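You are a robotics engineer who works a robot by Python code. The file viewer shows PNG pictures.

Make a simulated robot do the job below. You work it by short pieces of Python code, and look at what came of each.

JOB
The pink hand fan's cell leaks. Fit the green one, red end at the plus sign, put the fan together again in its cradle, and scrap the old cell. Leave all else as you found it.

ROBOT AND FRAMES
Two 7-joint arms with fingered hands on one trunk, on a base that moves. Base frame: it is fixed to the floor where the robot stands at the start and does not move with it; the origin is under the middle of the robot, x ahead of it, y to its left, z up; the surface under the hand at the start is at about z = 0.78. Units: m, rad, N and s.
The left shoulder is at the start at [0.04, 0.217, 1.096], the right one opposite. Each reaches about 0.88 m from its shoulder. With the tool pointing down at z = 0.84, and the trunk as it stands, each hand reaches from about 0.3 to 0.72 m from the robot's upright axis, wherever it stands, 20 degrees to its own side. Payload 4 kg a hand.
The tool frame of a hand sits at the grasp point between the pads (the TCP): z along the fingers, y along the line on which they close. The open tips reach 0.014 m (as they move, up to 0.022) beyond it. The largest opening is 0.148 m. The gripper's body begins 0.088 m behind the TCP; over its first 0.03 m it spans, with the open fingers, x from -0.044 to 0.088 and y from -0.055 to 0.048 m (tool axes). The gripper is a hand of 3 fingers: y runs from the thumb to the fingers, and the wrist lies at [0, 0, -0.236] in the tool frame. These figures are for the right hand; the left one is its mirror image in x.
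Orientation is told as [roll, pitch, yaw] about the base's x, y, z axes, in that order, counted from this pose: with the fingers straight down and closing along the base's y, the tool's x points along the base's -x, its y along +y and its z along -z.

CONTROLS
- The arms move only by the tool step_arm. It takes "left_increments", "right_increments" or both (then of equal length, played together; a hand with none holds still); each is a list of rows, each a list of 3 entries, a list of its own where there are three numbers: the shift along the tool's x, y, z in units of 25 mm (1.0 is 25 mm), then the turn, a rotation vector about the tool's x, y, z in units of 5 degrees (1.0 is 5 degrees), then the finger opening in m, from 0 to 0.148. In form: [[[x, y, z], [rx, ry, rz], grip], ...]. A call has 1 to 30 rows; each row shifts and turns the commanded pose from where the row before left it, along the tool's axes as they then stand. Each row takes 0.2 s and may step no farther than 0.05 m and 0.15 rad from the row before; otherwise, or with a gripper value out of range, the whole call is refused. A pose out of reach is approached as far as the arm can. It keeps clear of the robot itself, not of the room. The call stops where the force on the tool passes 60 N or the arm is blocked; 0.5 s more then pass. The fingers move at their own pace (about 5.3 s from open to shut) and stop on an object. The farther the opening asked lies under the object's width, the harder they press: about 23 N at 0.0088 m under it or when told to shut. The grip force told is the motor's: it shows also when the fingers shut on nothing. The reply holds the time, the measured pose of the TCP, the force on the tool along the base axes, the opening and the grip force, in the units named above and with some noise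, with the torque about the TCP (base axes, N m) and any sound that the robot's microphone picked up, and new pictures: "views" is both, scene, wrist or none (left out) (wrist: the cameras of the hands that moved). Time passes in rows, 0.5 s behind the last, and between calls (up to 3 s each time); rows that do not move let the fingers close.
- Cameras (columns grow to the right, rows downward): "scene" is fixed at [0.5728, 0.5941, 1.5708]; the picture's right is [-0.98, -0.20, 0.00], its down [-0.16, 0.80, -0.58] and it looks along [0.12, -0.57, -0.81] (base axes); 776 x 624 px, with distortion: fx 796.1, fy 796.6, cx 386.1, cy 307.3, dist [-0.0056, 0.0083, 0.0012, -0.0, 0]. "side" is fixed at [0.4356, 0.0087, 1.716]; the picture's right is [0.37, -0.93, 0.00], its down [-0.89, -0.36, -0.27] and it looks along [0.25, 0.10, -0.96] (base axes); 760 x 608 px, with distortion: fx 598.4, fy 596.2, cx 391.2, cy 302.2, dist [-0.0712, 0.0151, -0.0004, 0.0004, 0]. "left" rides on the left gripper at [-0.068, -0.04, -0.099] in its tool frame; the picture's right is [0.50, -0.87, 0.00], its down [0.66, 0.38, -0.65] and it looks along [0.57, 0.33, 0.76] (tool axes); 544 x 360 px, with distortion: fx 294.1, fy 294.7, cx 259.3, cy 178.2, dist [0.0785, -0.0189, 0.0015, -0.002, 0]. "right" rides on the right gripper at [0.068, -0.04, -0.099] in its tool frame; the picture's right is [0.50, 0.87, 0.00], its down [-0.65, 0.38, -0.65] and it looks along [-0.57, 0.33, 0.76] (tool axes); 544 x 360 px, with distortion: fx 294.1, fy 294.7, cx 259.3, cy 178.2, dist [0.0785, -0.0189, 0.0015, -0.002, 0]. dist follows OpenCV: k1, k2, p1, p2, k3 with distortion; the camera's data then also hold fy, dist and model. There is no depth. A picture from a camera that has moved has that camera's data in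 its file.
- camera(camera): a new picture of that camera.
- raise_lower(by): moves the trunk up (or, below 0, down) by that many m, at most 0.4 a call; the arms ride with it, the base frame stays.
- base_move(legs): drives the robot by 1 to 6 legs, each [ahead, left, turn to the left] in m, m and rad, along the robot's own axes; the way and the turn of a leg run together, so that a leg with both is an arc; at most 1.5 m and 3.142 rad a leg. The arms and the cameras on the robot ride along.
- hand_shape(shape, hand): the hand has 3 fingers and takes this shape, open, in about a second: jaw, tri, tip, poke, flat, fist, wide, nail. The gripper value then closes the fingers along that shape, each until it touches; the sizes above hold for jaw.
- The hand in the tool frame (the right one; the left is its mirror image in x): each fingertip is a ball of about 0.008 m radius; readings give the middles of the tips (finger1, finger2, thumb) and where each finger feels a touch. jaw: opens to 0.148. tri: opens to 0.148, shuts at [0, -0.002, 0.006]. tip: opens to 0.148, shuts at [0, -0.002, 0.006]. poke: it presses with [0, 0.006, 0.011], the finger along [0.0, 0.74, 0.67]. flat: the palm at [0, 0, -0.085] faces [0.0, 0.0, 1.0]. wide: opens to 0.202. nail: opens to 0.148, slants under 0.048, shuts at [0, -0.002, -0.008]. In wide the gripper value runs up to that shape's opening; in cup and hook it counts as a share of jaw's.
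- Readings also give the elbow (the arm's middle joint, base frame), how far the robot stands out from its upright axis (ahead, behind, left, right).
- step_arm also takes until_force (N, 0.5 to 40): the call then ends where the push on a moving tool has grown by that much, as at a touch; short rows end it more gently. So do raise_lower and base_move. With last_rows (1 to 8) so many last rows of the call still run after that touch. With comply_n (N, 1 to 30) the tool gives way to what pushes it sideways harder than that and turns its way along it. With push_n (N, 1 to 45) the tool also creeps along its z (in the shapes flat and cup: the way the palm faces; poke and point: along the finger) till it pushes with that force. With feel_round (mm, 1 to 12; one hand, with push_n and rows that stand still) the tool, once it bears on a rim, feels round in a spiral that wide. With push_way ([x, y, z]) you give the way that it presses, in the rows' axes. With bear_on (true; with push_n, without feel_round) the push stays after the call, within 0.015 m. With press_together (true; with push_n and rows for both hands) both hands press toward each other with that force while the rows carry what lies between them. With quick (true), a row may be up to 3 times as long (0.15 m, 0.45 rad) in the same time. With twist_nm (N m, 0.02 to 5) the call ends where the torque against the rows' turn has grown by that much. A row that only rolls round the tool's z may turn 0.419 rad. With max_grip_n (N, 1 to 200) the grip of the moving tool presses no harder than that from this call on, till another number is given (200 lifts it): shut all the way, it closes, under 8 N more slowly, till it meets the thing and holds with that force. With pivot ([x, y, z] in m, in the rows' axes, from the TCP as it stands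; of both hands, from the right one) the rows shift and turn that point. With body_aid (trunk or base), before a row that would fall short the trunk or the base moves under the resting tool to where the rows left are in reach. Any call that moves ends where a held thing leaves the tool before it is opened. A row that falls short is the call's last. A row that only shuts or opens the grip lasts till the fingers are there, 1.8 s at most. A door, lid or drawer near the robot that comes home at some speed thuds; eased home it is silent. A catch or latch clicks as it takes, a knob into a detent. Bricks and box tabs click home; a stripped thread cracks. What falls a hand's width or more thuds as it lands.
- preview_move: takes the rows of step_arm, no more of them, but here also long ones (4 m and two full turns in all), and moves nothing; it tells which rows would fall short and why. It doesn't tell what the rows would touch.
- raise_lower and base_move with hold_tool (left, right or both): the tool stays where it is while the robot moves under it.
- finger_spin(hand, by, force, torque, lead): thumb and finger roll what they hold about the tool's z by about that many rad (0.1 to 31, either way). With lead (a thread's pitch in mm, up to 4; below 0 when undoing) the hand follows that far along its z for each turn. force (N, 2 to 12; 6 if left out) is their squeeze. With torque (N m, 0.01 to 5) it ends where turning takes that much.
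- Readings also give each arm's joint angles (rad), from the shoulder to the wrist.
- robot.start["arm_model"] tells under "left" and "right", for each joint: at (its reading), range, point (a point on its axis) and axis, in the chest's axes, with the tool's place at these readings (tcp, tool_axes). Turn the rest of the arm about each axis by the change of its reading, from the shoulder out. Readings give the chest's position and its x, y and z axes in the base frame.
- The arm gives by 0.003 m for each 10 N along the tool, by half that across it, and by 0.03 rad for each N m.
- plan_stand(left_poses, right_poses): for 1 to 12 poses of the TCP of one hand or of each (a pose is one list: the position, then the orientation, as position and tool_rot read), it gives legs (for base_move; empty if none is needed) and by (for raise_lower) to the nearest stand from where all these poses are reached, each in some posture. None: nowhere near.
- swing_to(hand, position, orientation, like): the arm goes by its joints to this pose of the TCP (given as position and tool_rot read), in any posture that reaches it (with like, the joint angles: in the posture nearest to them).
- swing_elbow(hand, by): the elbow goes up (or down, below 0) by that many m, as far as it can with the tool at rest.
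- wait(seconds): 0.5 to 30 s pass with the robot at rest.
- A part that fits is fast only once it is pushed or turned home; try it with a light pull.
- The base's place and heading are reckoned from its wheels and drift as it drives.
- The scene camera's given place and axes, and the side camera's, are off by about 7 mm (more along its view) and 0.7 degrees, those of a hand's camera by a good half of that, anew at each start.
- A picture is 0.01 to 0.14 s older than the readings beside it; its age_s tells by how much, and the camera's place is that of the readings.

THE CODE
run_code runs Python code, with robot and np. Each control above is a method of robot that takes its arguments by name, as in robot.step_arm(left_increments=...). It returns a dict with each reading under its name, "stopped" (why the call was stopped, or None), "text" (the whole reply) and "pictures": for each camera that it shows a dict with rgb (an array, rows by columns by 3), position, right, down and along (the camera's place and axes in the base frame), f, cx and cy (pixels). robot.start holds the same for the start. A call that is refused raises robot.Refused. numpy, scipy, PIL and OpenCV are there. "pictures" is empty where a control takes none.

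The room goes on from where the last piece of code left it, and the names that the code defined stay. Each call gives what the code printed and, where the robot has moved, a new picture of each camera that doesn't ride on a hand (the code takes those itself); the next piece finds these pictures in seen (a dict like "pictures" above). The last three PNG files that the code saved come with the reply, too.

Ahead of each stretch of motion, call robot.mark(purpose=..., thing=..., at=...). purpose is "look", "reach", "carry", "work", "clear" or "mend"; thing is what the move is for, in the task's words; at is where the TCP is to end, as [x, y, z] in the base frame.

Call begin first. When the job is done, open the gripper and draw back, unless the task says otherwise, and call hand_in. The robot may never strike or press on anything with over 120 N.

Request:
begin()

```text
The code runs in /workdir/runs/start0.
time: 0.0
left_position: [0.3847, 0.2375, 0.9577]
left_tool_rot: [-0.001, 0.0, 0.004]
left_contact_force: [0.0, 0.3, -0.5]
left_moment: [-0.01, 0.01, 0.02]
left_grip_width: 0.1479
left_grasp_force: 0.1
left_shape: jaw
left_fingertips: [[-0.0708, 0.0407, 0.0053], [0.0709, 0.041, 0.0058], [-0.0002, -0.0813, 0.0063]]
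left_joint angles: [1.696, 0.923, -1.36, 2.194, -2.115, 2.22, -1.054]
left_elbow: [0.2799, 0.4898, 1.1308]
right_position: [0.4311, -0.1353, 0.9223]
right_tool_rot: [0.002, 0.003, 0.001]
right_contact_force: [-0.5, 0.6, 0.0]
right_moment: [-0.02, -0.03, 0.0]
right_grip_width: 0.1478
right_grasp_force: 0.0
right_shape: jaw
right_fingertips: [[0.0716, 0.0413, 0.0063], [-0.0712, 0.0404, 0.0062], [-0.0004, -0.082, 0.0057]]
right_joint angles: [1.588, 0.607, -1.379, 2.019, -2.232, 2.173, 2.232]
right_elbow: [0.3574, -0.4029, 1.1082]
trunk travel left (down, up): [-0.266, 0.239]
robot x, y, heading: [0.0012, 0.0006, 0.001]
stands out: [0.514, 0.276, 0.56, 0.468]
chest position: [0.0042, 0.0003, 1.0949]
chest axes: [[1.0, 0.0, -0.0043], [0.0, 1.0, -0.0005], [0.0043, 0.0005, 1.0]]
at 0 s; pictures: scene, side
```

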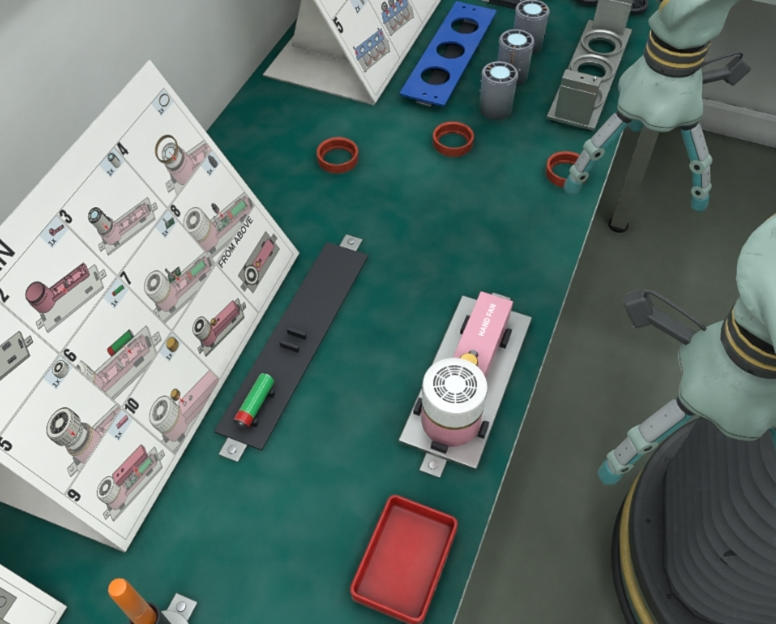

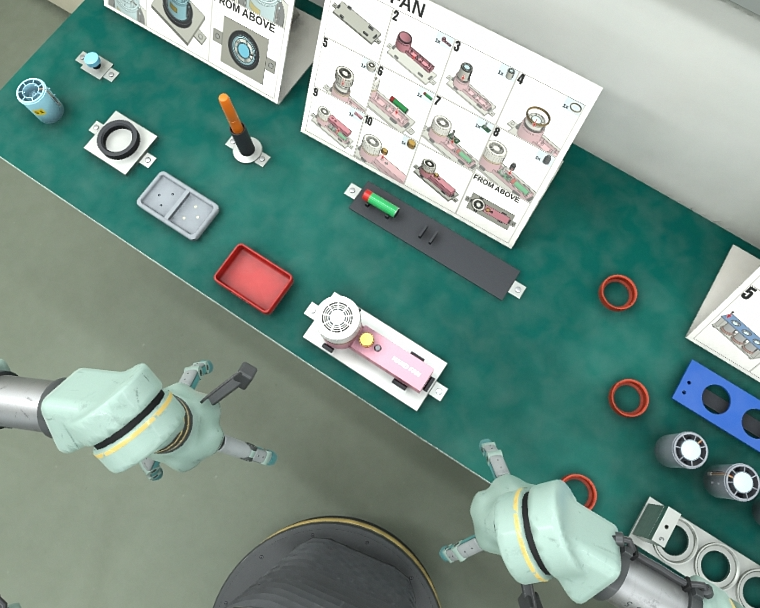

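```python
from PIL import Image
import cv2, os
print(os.getcwd())
print(robot.start.keys())
P = robot.start['pictures']
for k,v in P.items():
    print(k, {a:(b if a!='rgb' else b.shape) for a,b in v.items()})
def crop(pic, box, s, name):
    im = Image.fromarray(pic['rgb'] if isinstance(pic,dict) else pic).crop(box)
    im = im.resize((int(im.width*s), int(im.height*s)), Image.LANCZOS)
    im.save(name)
crop(P['scene'], (0,50,310,560), 3, 'a.png')
crop(P['side'], (295,0,610,250), 4, 'b.png')
crop(P['scene'], (380,270,550,490), 5, 'c.png')
print(robot.start['arm_model'])
```

```text
/workdir/runs/start0
dict_keys(['stopped', 'text', 'time', 'left_position', 'left_tool_rot', 'left_contact_force', 'left_moment', 'left_grip_width', 'left_grasp_force', 'left_shape', 'left_fingertips', 'left_joint angles', 'left_elbow', 'right_position', 'right_tool_rot', 'right_contact_force', 'right_moment', 'right_grip_width', 'right_grasp_force', 'right_shape', 'right_fingertips', 'right_joint angles', 'right_elbow', 'trunk travel left (down, up)', 'robot x, y, heading', 'stands out', 'chest position', 'chest axes', 'pictures', 'arm_model'])
scene {'position': array([0.5728, 0.5941, 1.5708]), 'right': array([-0.9802, -0.1981,  0.    ]), 'down': array([-0.1608,  0.7955, -0.5842]), 'along': array([ 0.1157, -0.5726, -0.8116]), 'f': 796.1, 'cx': 386.1, 'cy': 307.3, 'fy': 796.6, 'dist': array([-0.0056,  0.0083,  0.0012, -0.    ,  0.    ]), 'model': 'radial', 'age_s': 0.038, 'rgb': (624, 776, 3)}
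right {'position': array([ 0.3638, -0.1756,  1.0212]), 'right': array([-5.005e-01,  8.658e-01,  5.000e-04]), 'down': array([0.656 , 0.3789, 0.6526]), 'along': array([ 0.5649,  0.327 , -0.7576]), 'f': 294.1, 'cx': 259.3, 'cy': 178.2, 'fy': 294.7, 'dist': array([ 0.0785, -0.0189,  0.0015, -0.002 ,  0.    ]), 'model': 'radial', 'age_s': 0.021, 'rgb': (360, 544, 3)}
left {'position': array([0.4546, 0.1975, 1.0575]), 'right': array([-0.4975, -0.8675,  0.0018]), 'down': array([-0.6552,  0.3772,  0.6545]), 'along': array([-0.5685,  0.3244, -0.756 ]), 'f': 294.1, 'cx': 259.3, 'cy': 178.2, 'fy': 294.7, 'dist': array([ 0.0785, -0.0189,  0.0015, -0.002 ,  0.    ]), 'model': 'radial', 'age_s': 0.044, 'rgb': (360, 544, 3)}
side {'position': array([0.4356, 0.0087, 1.716 ]), 'right': array([ 0.3721, -0.9282,  0.    ]), 'down': array([-0.8933, -0.3581, -0.2717]), 'along': array([ 0.2522,  0.1011, -0.9624]), 'f': 598.4, 'cx': 391.2, 'cy': 302.2, 'fy': 596.2, 'dist': array([-0.0712,  0.0151, -0.0004,  0.0004,  0.    ]), 'model': 'radial', 'age_s': 0.029, 'rgb': (608, 760, 3)}
{'left': {'at': [1.69646, 0.92345, -1.35996, 2.1937, -2.11482, 2.21936, -1.05505], 'range': [[-1.15192, 2.96706], [-0.40143, 2.56563], [-2.56563, 2.56563], [0.03491, 2.51327], [-2.86234, 2.86234], [-2.86234, 2.86234], [-3.00197, 3.00197]], 'point': [[0.0353, 0.1459, 0.0011], [0.0353, 0.216, 0.0011], [0.1008, 0.3034, 0.0097], [0.2761, 0.4896, 0.0391], [0.3267, 0.4148, 0.0646], [0.3753, 0.2364, 0.1032], [0.3757, 0.2364, 0.0482]], 'axis': [[0.0, -1.0, -0.0005], [-0.1297, -0.0005, 0.9916], [-0.598, -0.7976, -0.0786], [0.2923, -0.1257, -0.948], [-0.2573, 0.9444, -0.2046], [0.4228, 0.7537, 0.5032], [-0.0071, 0.0, 1.0]], 'slides': [False, False, False, False, False, False, False], 'tcp': [0.377, 0.2364, -0.1325], 'tool_axes':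 [[-1.0, -0.0011, -0.0071], [-0.0011, 1.0, 0.0], [0.0071, 0.0, -1.0]]}, 'right': {'at': [1.58842, 0.60685, -1.37811, 2.01847, -2.2321, 2.17276, 2.23193], 'range': [[-1.15192, 2.96706], [-0.40143, 2.56563], [-2.56563, 2.56563], [0.03491, 2.51327], [-2.86234, 2.86234], [-2.86234, 2.86234], [-3.00197, 3.00197]], 'point': [[0.0353, -0.147, 0.0009], [0.0353, -0.2171, 0.0009], [0.1253, -0.2796, 0.0028], [0.3519, -0.4011, 0.0135], [0.3943, -0.3196, 0.0323], [0.4217, -0.1357, 0.0656], [0.4221, -0.1356, 0.0106]], 'axis': [[0.0, -1.0, -0.0005], [0.0219, 0.0005, -0.9998], [0.8213, -0.5703, 0.0177], [-0.1306, -0.1577, 0.9788], [0.1451, 0.9736, 0.1763], [-0.5282, 0.6837, -0.5036], [0.0074, 0.0007, -1.0]], 'slides': [False, False, False, False, False, False, False], 'tcp': [0.4235, -0.1355, -0.1701], 'tool_axes': [[-1.0, -0.0003, -0.0074], [-0.0003, 1.0, 0.0007], [0.0074, 0.0007, -1.0]]}}
at 0 s; pictures: a.png, b.png, c.png
```

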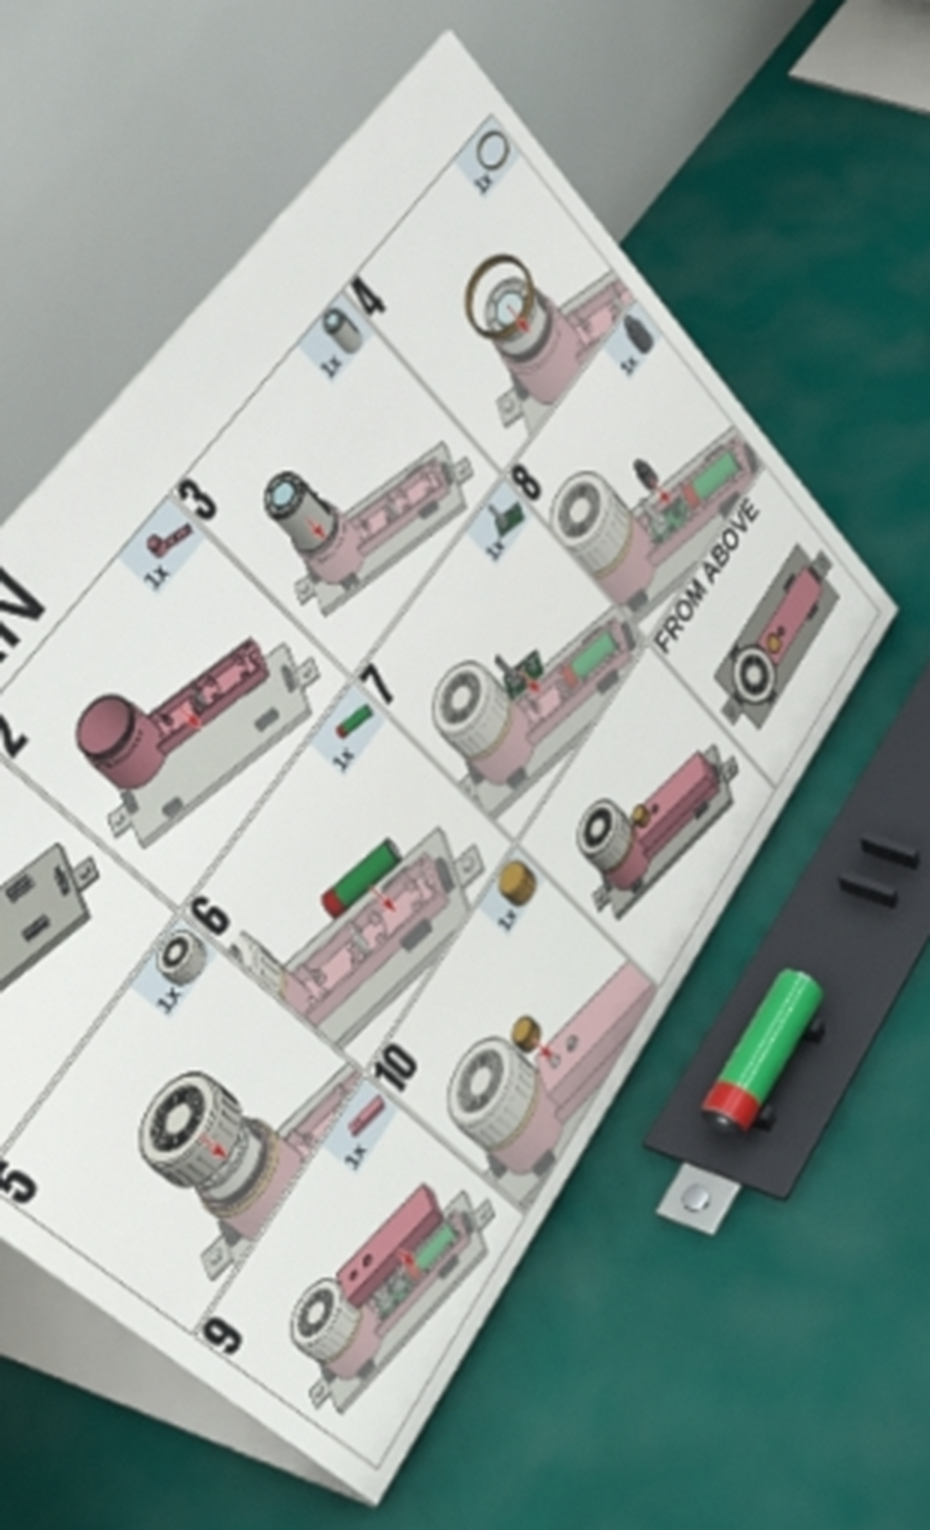

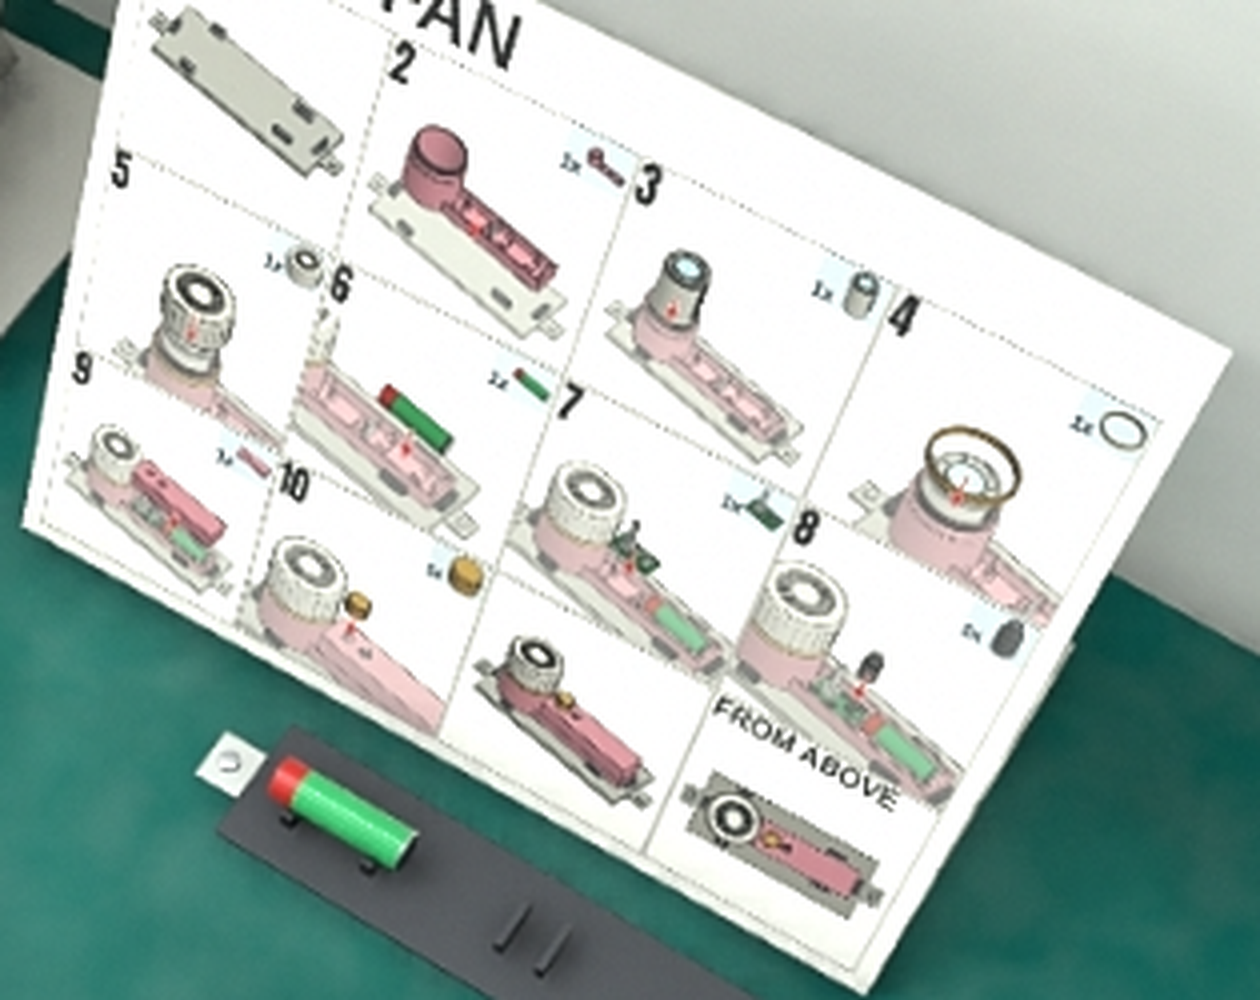

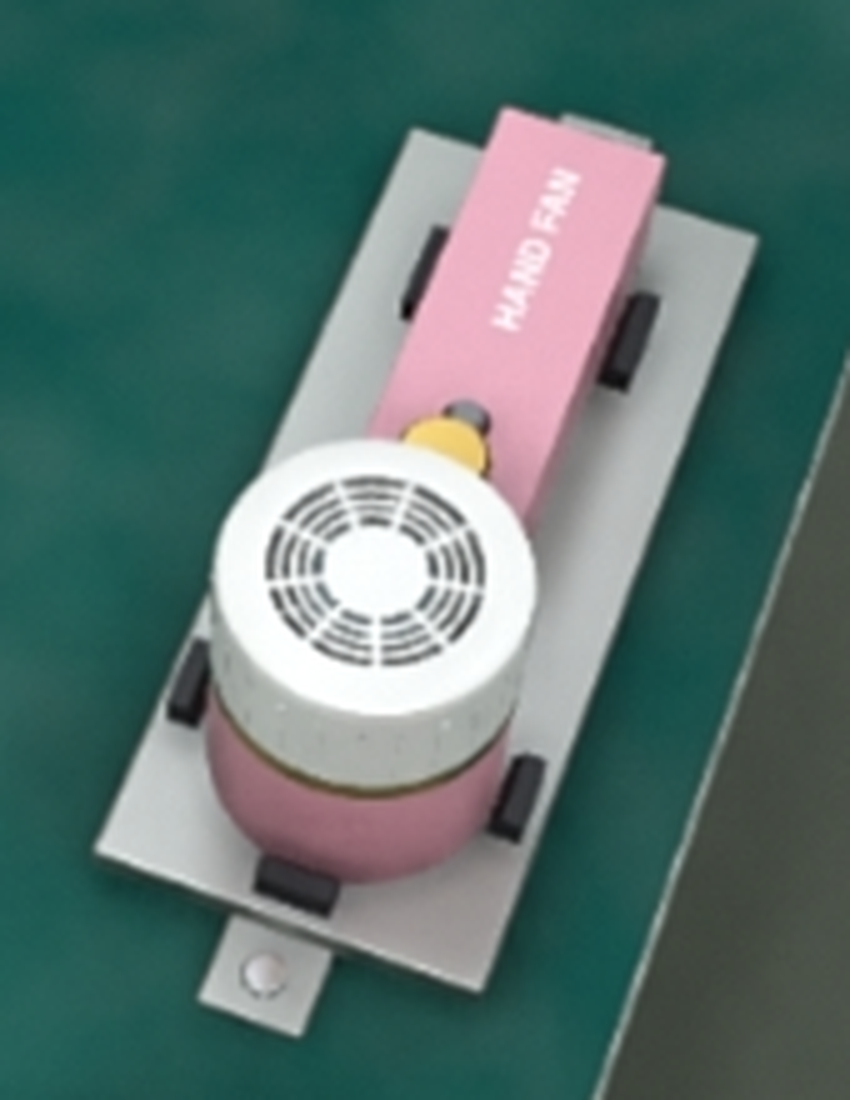

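```python
def grab(cam, n=1):
    acc=None
    for i in range(n):
        r=robot.camera(camera=cam)
        p=r['pictures'][cam]
        acc = p['rgb'].astype(np.float32) if acc is None else acc+p['rgb']
    p=dict(p); p['rgb']=np.clip(acc/n,0,255).astype(np.uint8)
    return p
S0=grab('scene',8); D0=grab('side',8); L0=grab('left',2); R0=grab('right',2)
crop(D0,(290,275,460,425),6,'a.png')
crop(D0,(120,150,320,330),5,'b.png')
Image.fromarray(np.vstack([L0['rgb'],R0['rgb']])).resize((1088,1440),Image.LANCZOS).save('c.png')
```

```text
at 0 s; pictures: a.png, b.png, c.png
```

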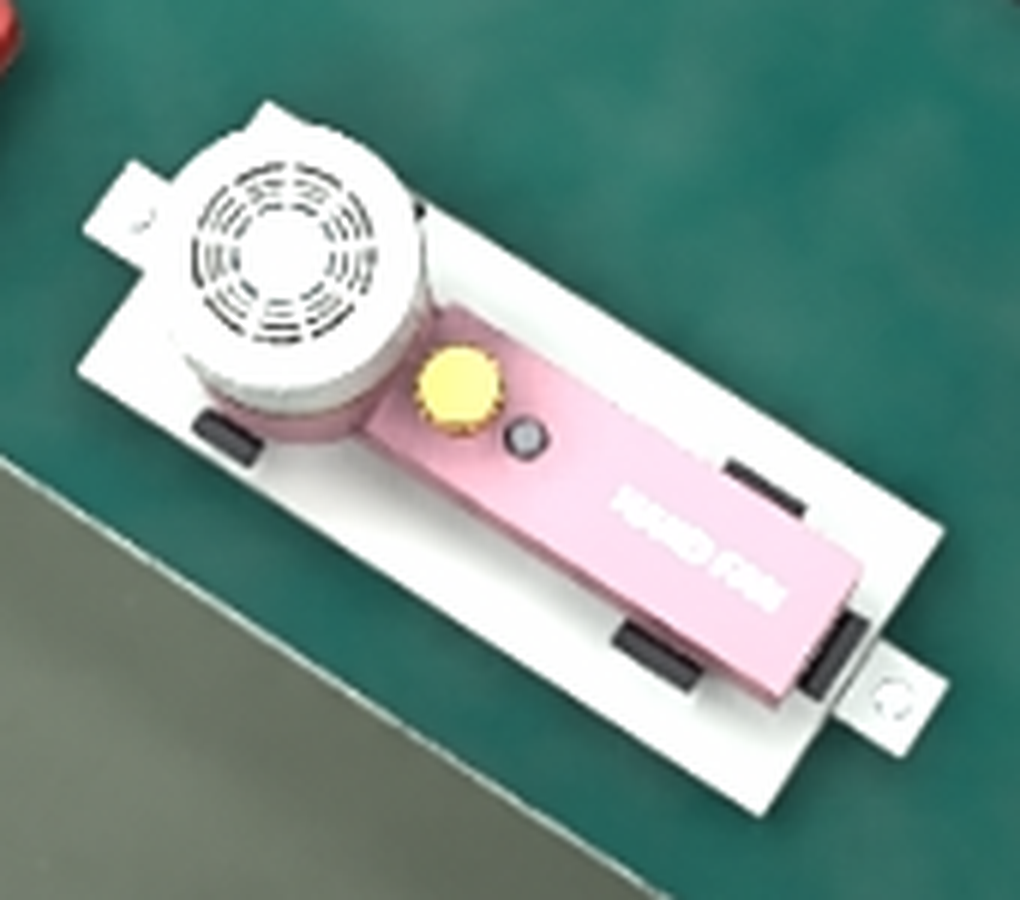

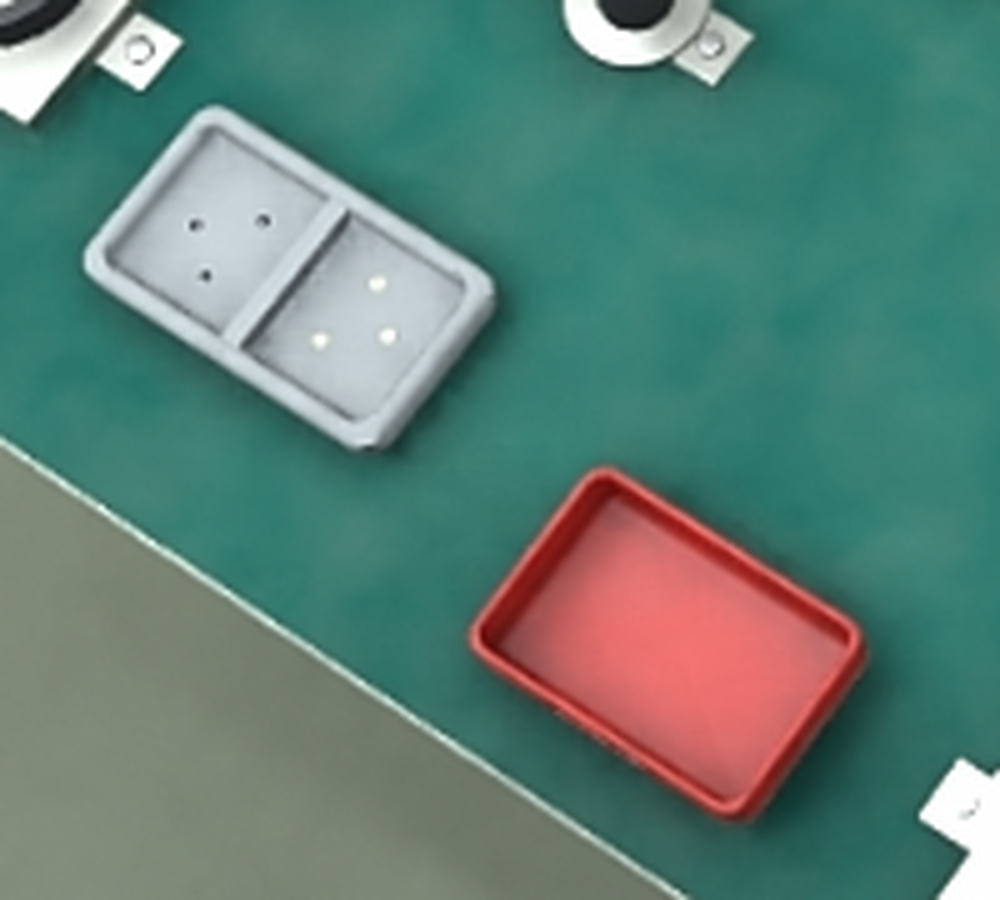

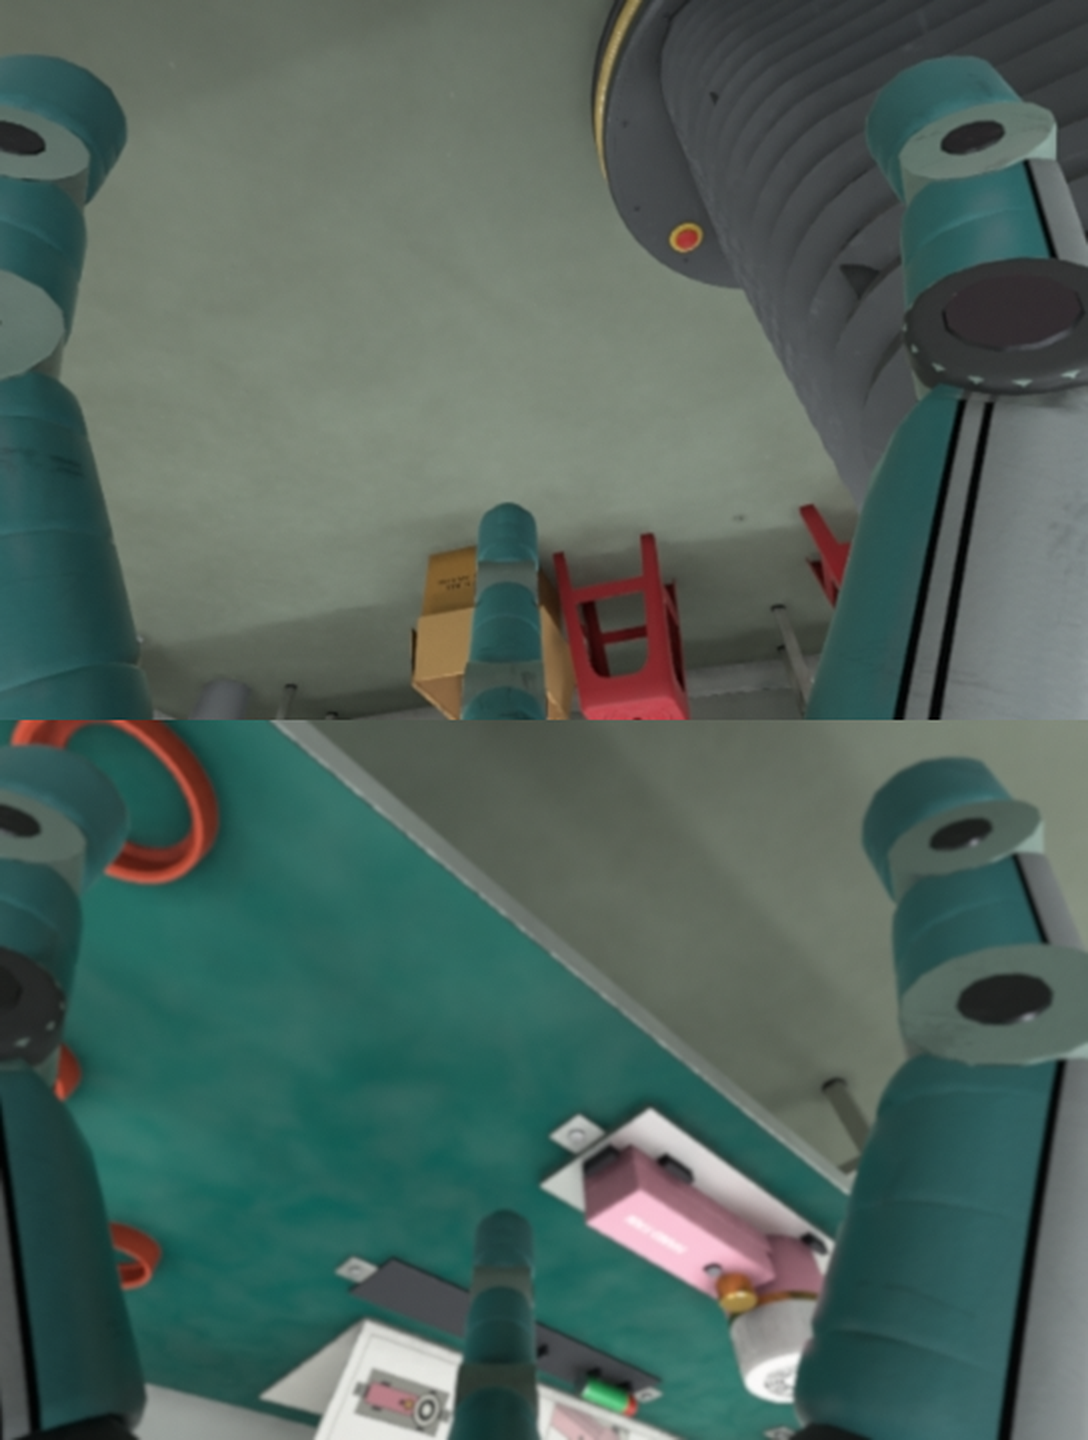

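```python
from scipy.spatial.transform import Rotation as Rot
from scipy.optimize import least_squares
np.set_printoptions(precision=4, suppress=True, linewidth=160)
def Kof(p): return np.array([[p['f'],0,p['cx']],[0,p.get('fy',p['f']),p['cy']],[0,0,1.]])
def Rof(p): return np.array([p['right'],p['down'],p['along']],float)
def ray(p,uv):
    x=cv2.undistortPointsIter(np.array(uv,float).reshape(1,1,2),Kof(p),np.array(p['dist'],float),None,None,(3,50,1e-9)).ravel()
    d=Rof(p).T@np.array([x[0],x[1],1.]); return np.array(p['position'],float), d/np.linalg.norm(d)
def onz(p,uv,z):
    o,d=ray(p,uv); return o+d*(z-o[2])/d[2]
def proj(p,X):
    X=np.atleast_2d(np.array(X,float)); Xc=(X-np.array(p['position']))@Rof(p).T
    uv,_=cv2.projectPoints(Xc,np.zeros(3),np.zeros(3),Kof(p),np.array(p['dist'],float)); return uv.reshape(-1,2)
def tri(obs):
    A=np.zeros((3,3)); b=np.zeros(3); rs=[ray(p,uv) for p,uv in obs]
    for o,d in rs:
        M=np.eye(3)-np.outer(d,d); A+=M; b+=M@o
    X=np.linalg.solve(A,b)
    return X,[float(np.linalg.norm(np.cross(X-o,d))) for o,d in rs]
def cs(u,v): return (380+(u+.5)/5-.5,270+(v+.5)/5-.5)
def cd(u,v): return (290+(u+.5)/6-.5,275+(v+.5)/6-.5)
pairs={
'plate_head_far':(cs(96,851),cd(268,99)),
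'plate_head_near':(cs(481,991),cd(77,371)),
'plate_tail_far':(cs(413,128),cd(946,530)),
'plate_tail_near':(cs(758,236),cd(761,818)),
'cover_tail_far':(cs(505,106),cd(863,570)),
'cover_tail_near':(cs(665,157),cd(779,696)),
'head_top':(cs(376,571),cd(284,253)),
'knob':(cs(445,455),cd(459,387)),
'button':(cs(466,413),cd(525,438)),
'screw_head':(cs(263,972),cd(138,213)),
}
for k,(a,b) in pairs.items():
    print(k,*tri([(S0,a),(D0,b)]))
crop(S0,(205,225,385,475),5,'a.png')
crop(D0,(335,170,535,310),6,'b.png')
crop(R0,(250,180,430,360),6,'c.png')
```

```text
plate_head_far [0.6502 0.2033 0.779 ] [0.013867735265373894, 0.013867735265373948]
plate_head_near [0.5622 0.2206 0.7805] [0.012899672131429212, 0.012899672131429498]
plate_tail_far [ 0.6094 -0.0098  0.7739] [0.012791335465477406, 0.0127913354654774]
plate_tail_near [0.5212 0.0083 0.7757] [0.011901929524320877, 0.011901929524320884]
cover_tail_far [0.5863 0.0067 0.8094] [0.011369720873069354, 0.011369720873068975]
cover_tail_near [0.5477 0.0152 0.8107] [0.011930159447613236, 0.011930159447613239]
head_top [0.5976 0.1678 0.8569] [0.012367528099018133, 0.01236752809901815]
knob [0.5877 0.1183 0.8276] [0.01246510691987934, 0.012465106919879475]
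button [0.5843 0.099  0.8157] [0.012052452593280949, 0.012052452593280952]
screw_head [0.6088 0.2237 0.7769] [0.013014993957547088, 0.01301499395754714]
at 0 s; pictures: a.png, b.png, c.png
```

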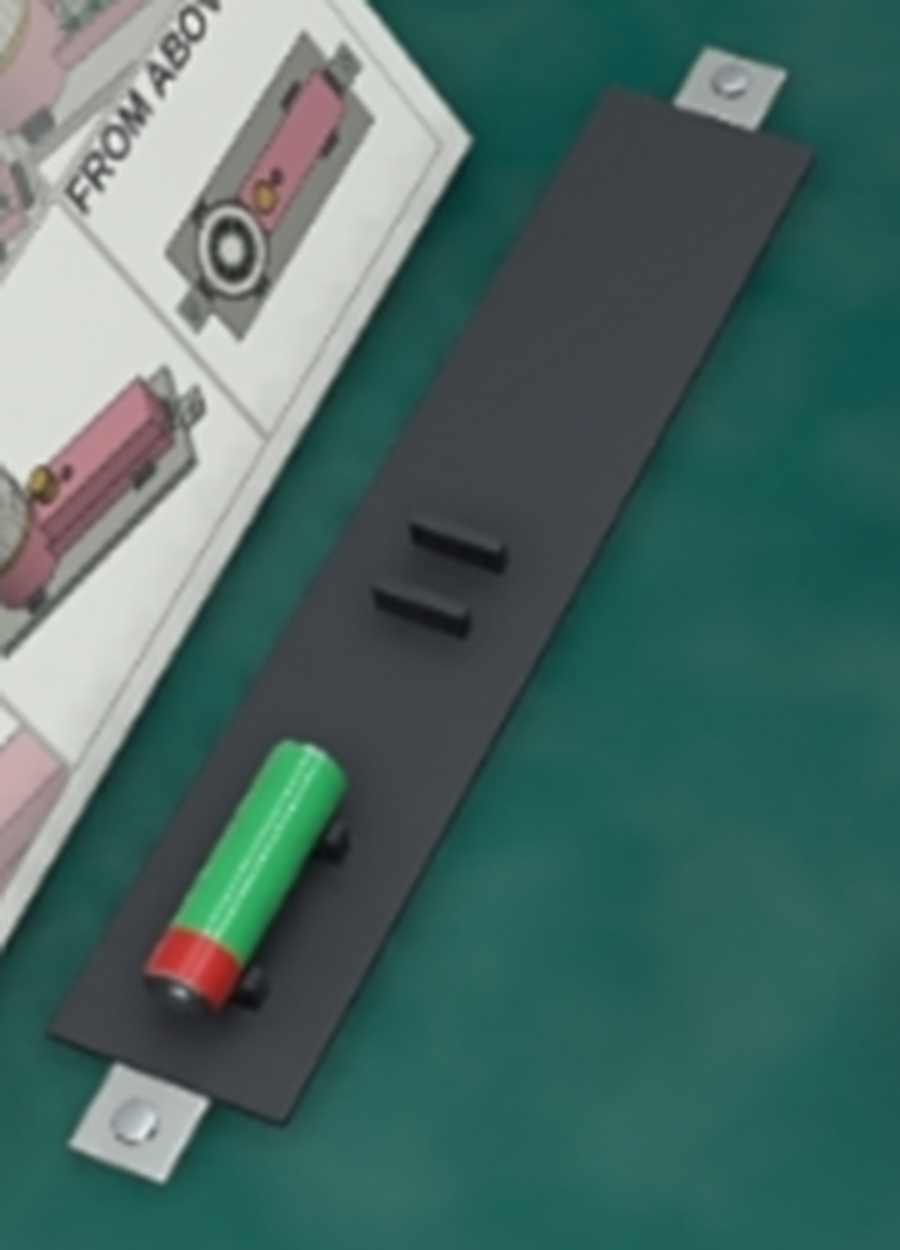

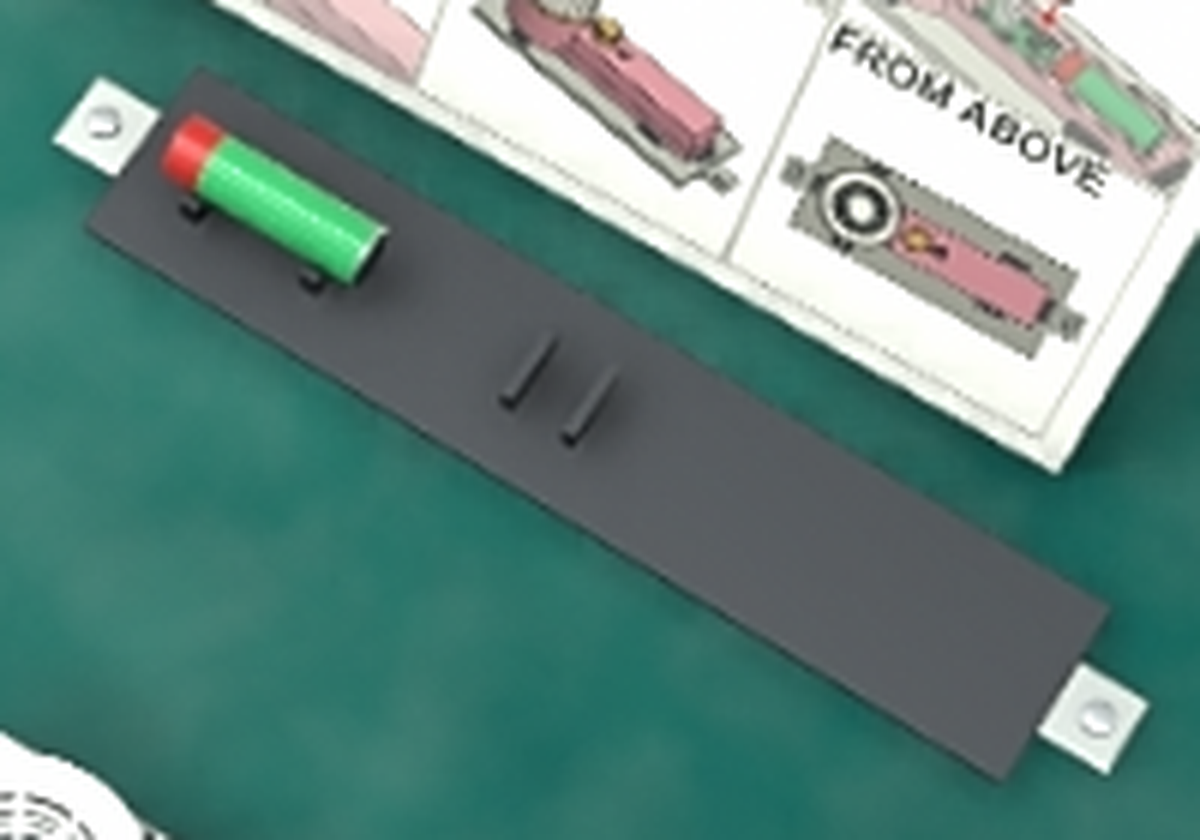

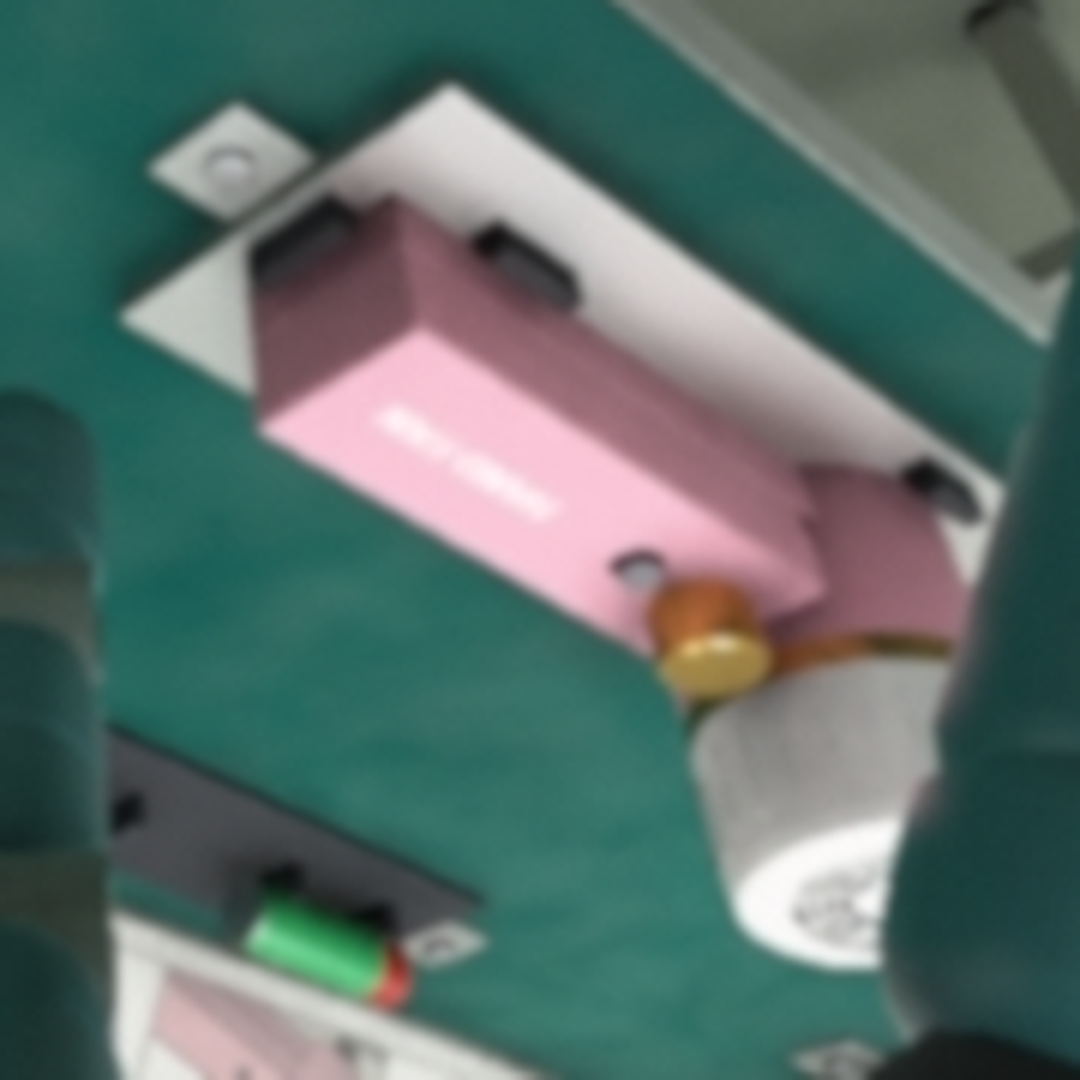

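```python
R_DOWN=np.diag([-1.,1.,-1.])
def Rtool(rpy): return Rot.from_euler('xyz',rpy).as_matrix()@R_DOWN
st=robot.start
tipsW={}
for h in ('left','right'):
    Rt=Rtool(st[h+'_tool_rot']); tipsW[h]=np.array(st[h+'_position'])+np.array(st[h+'_fingertips'])@Rt.T
    print(h,tipsW[h]); print(proj(S0,tipsW[h])); print(proj(D0,tipsW[h]))
from PIL import ImageDraw
def tiles(items,half=20,s=8,cols=4,name='a.png'):
    n=len(items); rows=(n+cols-1)//cols; W=2*half*s
    out=Image.new('RGB',(cols*W,rows*W))
    for i,(p,uv) in enumerate(items):
        u0,v0=int(round(uv[0]))-half,int(round(uv[1]))-half
        im=Image.fromarray(p['rgb']).crop((u0,v0,u0+2*half,v0+2*half)).resize((W,W),Image.BICUBIC)
        d=ImageDraw.Draw(im); x=(uv[0]-u0+.5)*s; y=(uv[1]-v0+.5)*s
        d.line([x-6,y,x+6,y],fill='red'); d.line([x,y-6,x,y+6],fill='red'); d.text((2,2),f'{i}: {u0},{v0}',fill='yellow')
        out.paste(im,((i%cols)*W,(i//cols)*W))
    out.save(name)
items=[]
for p in (S0,D0):
    for h in ('left','right'):
        for uv in proj(p,tipsW[h]): items.append((p,uv))
tiles(items,half=25,s=6,cols=3)
```

```text
left [[0.4553 0.2785 0.9524]
 [0.3136 0.2782 0.9519]
 [0.3852 0.1562 0.9515]]
[[597.4869 461.1099]
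 [771.8174 492.8319]
 [680.3938 354.8959]]
[[203.2211 374.0297]
 [153.8877 478.2335]
 [266.0992 462.2849]]
right [[ 0.3594 -0.0941  0.9163]
 [ 0.5022 -0.0948  0.916 ]
 [ 0.4316 -0.2173  0.9164]]
[[691.1695 191.9146]
 [564.3334 173.697 ]
 [628.9922 112.0944]]
[[444.7121 558.0859]
 [483.8258 450.9457]
 [555.6476 539.4703]]
at 0 s; pictures: a.png
```

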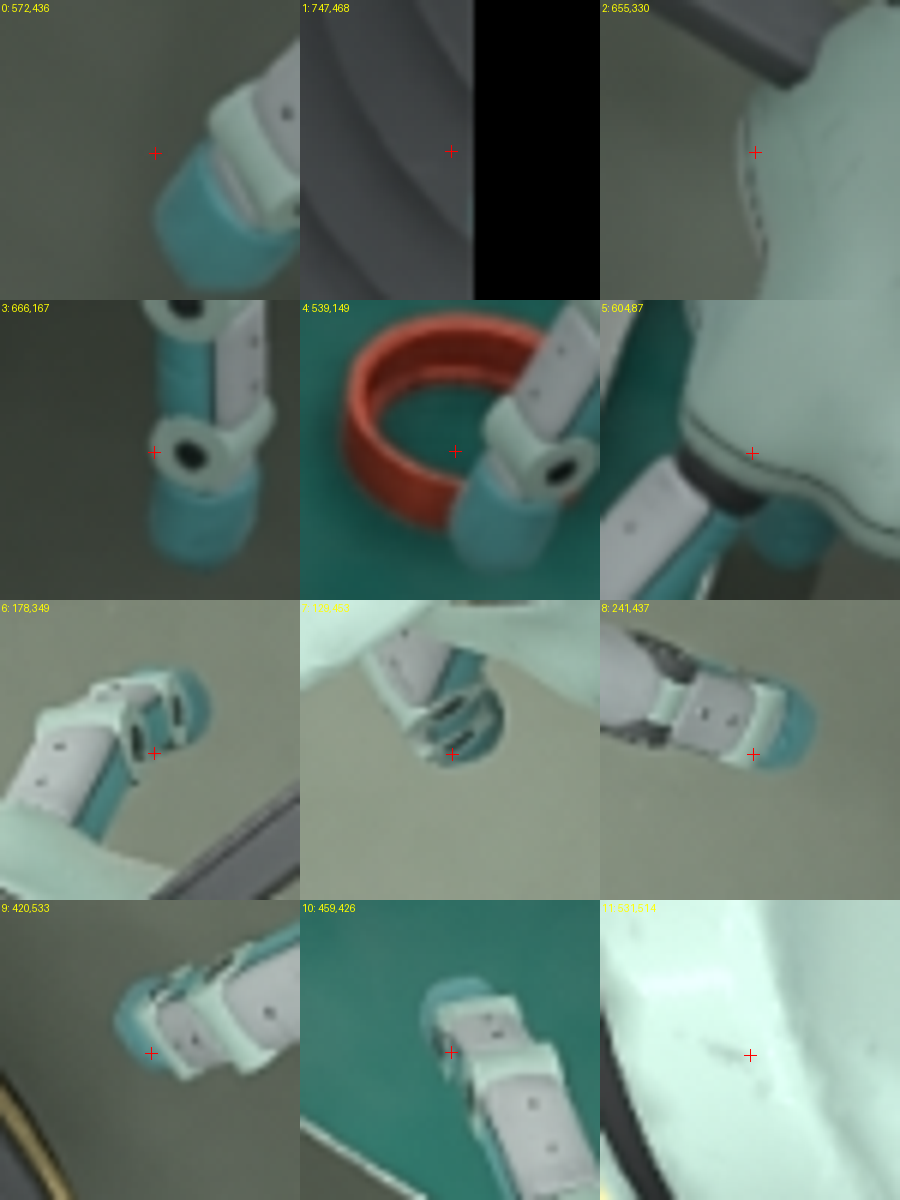

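```python
def cc(box,s): return lambda u,v:(box[0]+(u+.5)/s-.5, box[1]+(v+.5)/s-.5)
cr=cc((250,180),6); cs2=cc((205,225),5); cd2=cc((335,170),6)
for p,n in ((S0,'scene'),(D0,'side'),(R0,'right'),(L0,'left')): p['cam']=n
OBS=[]  # name, picture, uv, sigma
for k,(a,b) in pairs.items(): OBS+= [(k,S0,a,.4),(k,D0,b,.4)]
for k,uv in dict(plate_tail_near=(452,80),plate_tail_far=(118,320),cover_tail_near=(424,325),cover_tail_far=(259,431),knob=(715,667),button=(641,572),screw_tail=(230,168),tscrew_head=(440,945),tray_head_near=(483,903)).items(): OBS.append((k,R0,cr(*uv),.6))
OBS.append(('tscrew_tail',R0,(355/2-.25,(1269-720)/2-.25),.8))
OBS.append(('screw_tail',D0,cd(892,697),.4))
for k,a,b in [('tray_tail_far',(608,87),(1112,607)),('tray_tail_near',(815,150),(1002,779)),('tray_head_far',(50,1028),(200,65)),('tray_head_near',(286,1120),(85,227)),('tscrew_tail',(730,80),(1096,717)),('tscrew_head',(135,1120),(104,122))]:
    OBS+=[(k,S0,cs2(*a),.4),(k,D0,cd2(*b),.4)]
KNOWN=[(tipsW['left'][0],S0,(608.5,473.5),1.2),(tipsW['right'][0],S0,(699.2,203.5),1.2),(tipsW['right'][1],S0,(571.8,186.5),1.2),(tipsW['right'][2],S0,(635.5,124),1.2),
(tipsW['left'][0],D0,(206.2,366.5),1.),(tipsW['left'][1],D0,(155.5,473.3),1.),(tipsW['left'][2],D0,(269.7,457.8),1.),(tipsW['right'][0],D0,(445.5,552.8),1.),(tipsW['right'][1],D0,(484.8,444.8),1.)]
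CAMS=['scene','side','right','left']
CORR={c:np.zeros(6) for c in CAMS}
def fix(p,c=None):
    c=CORR[p['cam']] if c is None else c
    R=Rof(p); U,_,Vt=np.linalg.svd(R); R=U@Vt
    q=dict(p); q['position']=np.array(p['position'])+R.T@c[:3]
    R2=Rot.from_rotvec(c[3:]).as_matrix()@R
    q['right'],q['down'],q['along']=R2; return q
PT={}
LEVEL=[['plate_head_far','plate_head_near','plate_tail_far','plate_tail_near'],['tray_tail_far','tray_tail_near','tray_head_far','tray_head_near'],['screw_head','screw_tail','tscrew_head','tscrew_tail']]
EXTRA=[]
def BA(verbose=True):
    names=sorted({o[0] for o in OBS})
    for n in names:
        if n not in PT:
            ob=[(fix(p),uv) for k,p,uv,s in OBS if k==n]
            PT[n]=tri(ob)[0] if len(ob)>1 else onz(*ob[0],0.8)
    pics=[]
    for k,p,uv,s in OBS:
        if p['cam'] in('left','right') and not any(p is q for q in pics): pics.append(p)
    x0=np.concatenate([CORR[c] for c in CAMS]+[PT[n] for n in names]+[np.zeros(6*len(pics))])
    def un(x):
        C={c:x[6*i:6*i+6] for i,c in enumerate(CAMS)}; X={n:x[24+3*i:27+3*i] for i,n in enumerate(names)}
        J={id(p):x[24+3*len(names)+6*i:][:6] for i,p in enumerate(pics)}
        return C,X,J
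    def res(x):
        C,X,J=un(x); r=[]; cache={}
        def F(p):
            if id(p) not in cache: cache[id(p)]=fix(p,C[p['cam']]+J.get(id(p),0))
            return cache[id(p)]
        for k,p,uv,s in OBS: r.append((proj(F(p),X[k])[0]-uv)/s)
        for W,p,uv,s in KNOWN: r.append((proj(fix(p,C[p['cam']]),W)[0]-uv)/s)
        for c in CAMS:
            f=1 if c in('scene','side') else .55
            r.append(C[c]/(np.array([.005,.005,.008,.009,.009,.009])*f))
        for j in J.values(): r.append(j/np.array([.0004]*3+[.002]*3))
        for g in LEVEL:
            z=np.array([X[n][2] for n in g if n in X]); r.append((z-z.mean())/.0003)
        for e in EXTRA: r.append(np.atleast_1d(e(X)))
        return np.concatenate(r)
    s=least_squares(res,x0,x_scale=.001,loss='soft_l1',f_scale=2)
    C,X,J=un(s.x); CORR.update(C); PT.update(X)
    cov=np.linalg.inv(s.jac.T@s.jac+1e-3*np.eye(len(s.x))); sd=np.sqrt(np.diag(cov))
    if verbose:
        print('cost',s.cost)
        for c in CAMS: print(c,CORR[c])
        for i,n in enumerate(names): print(n,PT[n],sd[24+3*i:27+3*i]*1000)
        for i,o in enumerate(OBS):
            e=s.fun[2*i:2*i+2]
            if np.abs(e).max()>2: print('  big',o[0],o[1]['cam'],e)
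    return J
BA()
print(proj(R0,tipsW['right']),proj(L0,tipsW['left']))
```

```text
cost 23.404868996003533
scene [-0.0059 -0.0071 -0.0065 -0.0085  0.0061 -0.0076]
side [-0.0027 -0.0023  0.0008  0.012   0.0004  0.0039]
right [ 0.0032  0.0015  0.0003  0.0022 -0.0014  0.0056]
left [ 0. -0.  0.  0. -0. -0.]
button [0.5857 0.0946 0.824 ] [0.9063 0.8768 1.6536]
cover_tail_far [0.588  0.0038 0.8214] [0.9362 0.9972 1.682 ]
cover_tail_near [0.549  0.0117 0.8208] [0.8141 0.9221 1.6307]
head_top [0.5989 0.1633 0.8643] [0.9214 0.8545 1.6795]
knob [0.5892 0.114  0.8361] [0.9067 0.8562 1.6257]
plate_head_far [0.6513 0.1984 0.7856] [1.2428 1.0341 1.76  ]
plate_head_near [0.5636 0.2154 0.7856] [1.0118 0.9507 1.7534]
plate_tail_far [ 0.6107 -0.0128  0.7857] [1.027  1.0861 1.7511]
plate_tail_near [0.5227 0.0044 0.7856] [0.8368 0.956  1.7329]
screw_head [0.6103 0.2185 0.7824] [1.1286 0.997  2.0011]
screw_tail [ 0.5648 -0.0156  0.7824] [1.0002 1.0791 2.0014]
tray_head_far [0.8562 0.2245 0.7817] [2.0816 1.3418 2.1762]
tray_head_near [0.7977 0.2358 0.7817] [1.8203 1.2459 2.1541]
tray_tail_far [ 0.7997 -0.0696  0.7817] [1.6682 1.5539 2.1742]
tray_tail_near [ 0.7415 -0.0581  0.7817] [1.4504 1.4271 2.1663]
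tscrew_head [0.8299 0.2429 0.7824] [1.9758 1.3043 2.0243]
tscrew_tail [ 0.768  -0.0764  0.7824] [1.5502 1.4951 2.0186]
  big cover_tail_far side [ 0.7193 -2.2074]
[[473.2243  59.1277]
 [260.216  263.1683]
 [ 52.5722  61.2505]] [[ 53.1337  65.5793]
 [259.1286 263.7898]
 [460.0848  64.9398]]
at 0 s; pictures: none, as the robot has not moved
```

```python
# sheet corners
sh={'br':((299,253),(511,248.5)),'bl':((125,551),(300.5,131)),'tr':((149,60),(603,88))}
SH={k:tri([(fix(S0),a),(fix(D0),b)]) for k,(a,b) in sh.items()}
print(SH)
bl,br,tr=SH['bl'][0],SH['br'][0],SH['tr'][0]
def rect(p,o,ex,ey,w,h):
    uu,vv=np.meshgrid((np.arange(w)+.5)/w,(np.arange(h)+.5)/h)
    X=o+uu.reshape(-1,1)*ex+vv.reshape(-1,1)*ey
    m=proj2(p,X).reshape(h,w,2).astype(np.float32)
    return cv2.remap(p['rgb'],m[...,0],m[...,1],cv2.INTER_LANCZOS4)
def proj2(p,X):
    Xc=(np.atleast_2d(X)-np.array(p['position']))@Rof(p).T
    x=Xc[:,0]/Xc[:,2]; y=Xc[:,1]/Xc[:,2]; k1,k2,p1,p2,k3=p['dist']; r2=x*x+y*y
    g=1+k1*r2+k2*r2*r2+k3*r2**3
    xd=x*g+2*p1*x*y+p2*(r2+2*x*x); yd=y*g+p1*(r2+2*y*y)+2*p2*x*y
    o=np.stack([p['f']*xd+p['cx'],p['fy']*yd+p['cy']],1); o[(Xc[:,2]<=0)|(r2>2.5)]=-1e4
    return o
proj=proj2
im=rect(fix(S0),bl+(tr-br)*0.92,br-bl,-(tr-br)*0.92,1700,1200); Image.fromarray(im).save('a.png')
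im=rect(fix(D0),bl+(tr-br)*0.92,br-bl,-(tr-br)*0.92,1700,1200); Image.fromarray(im).save('b.png')
crop(S0,(550,0,776,230),5,'c.png')
```

```text
{'br': (array([ 0.8303, -0.0434,  0.7827]), [0.0003683660729950524, 0.00036836607299518327]), 'bl': (array([0.9017, 0.3728, 0.7815]), [0.0003450041118520918, 0.0003450041118520214]), 'tr': (array([ 0.9785, -0.0678,  1.0455]), [0.00014201957424338883, 0.00014201957424335587])}
at 0 s; pictures: a.png, b.png, c.png
```

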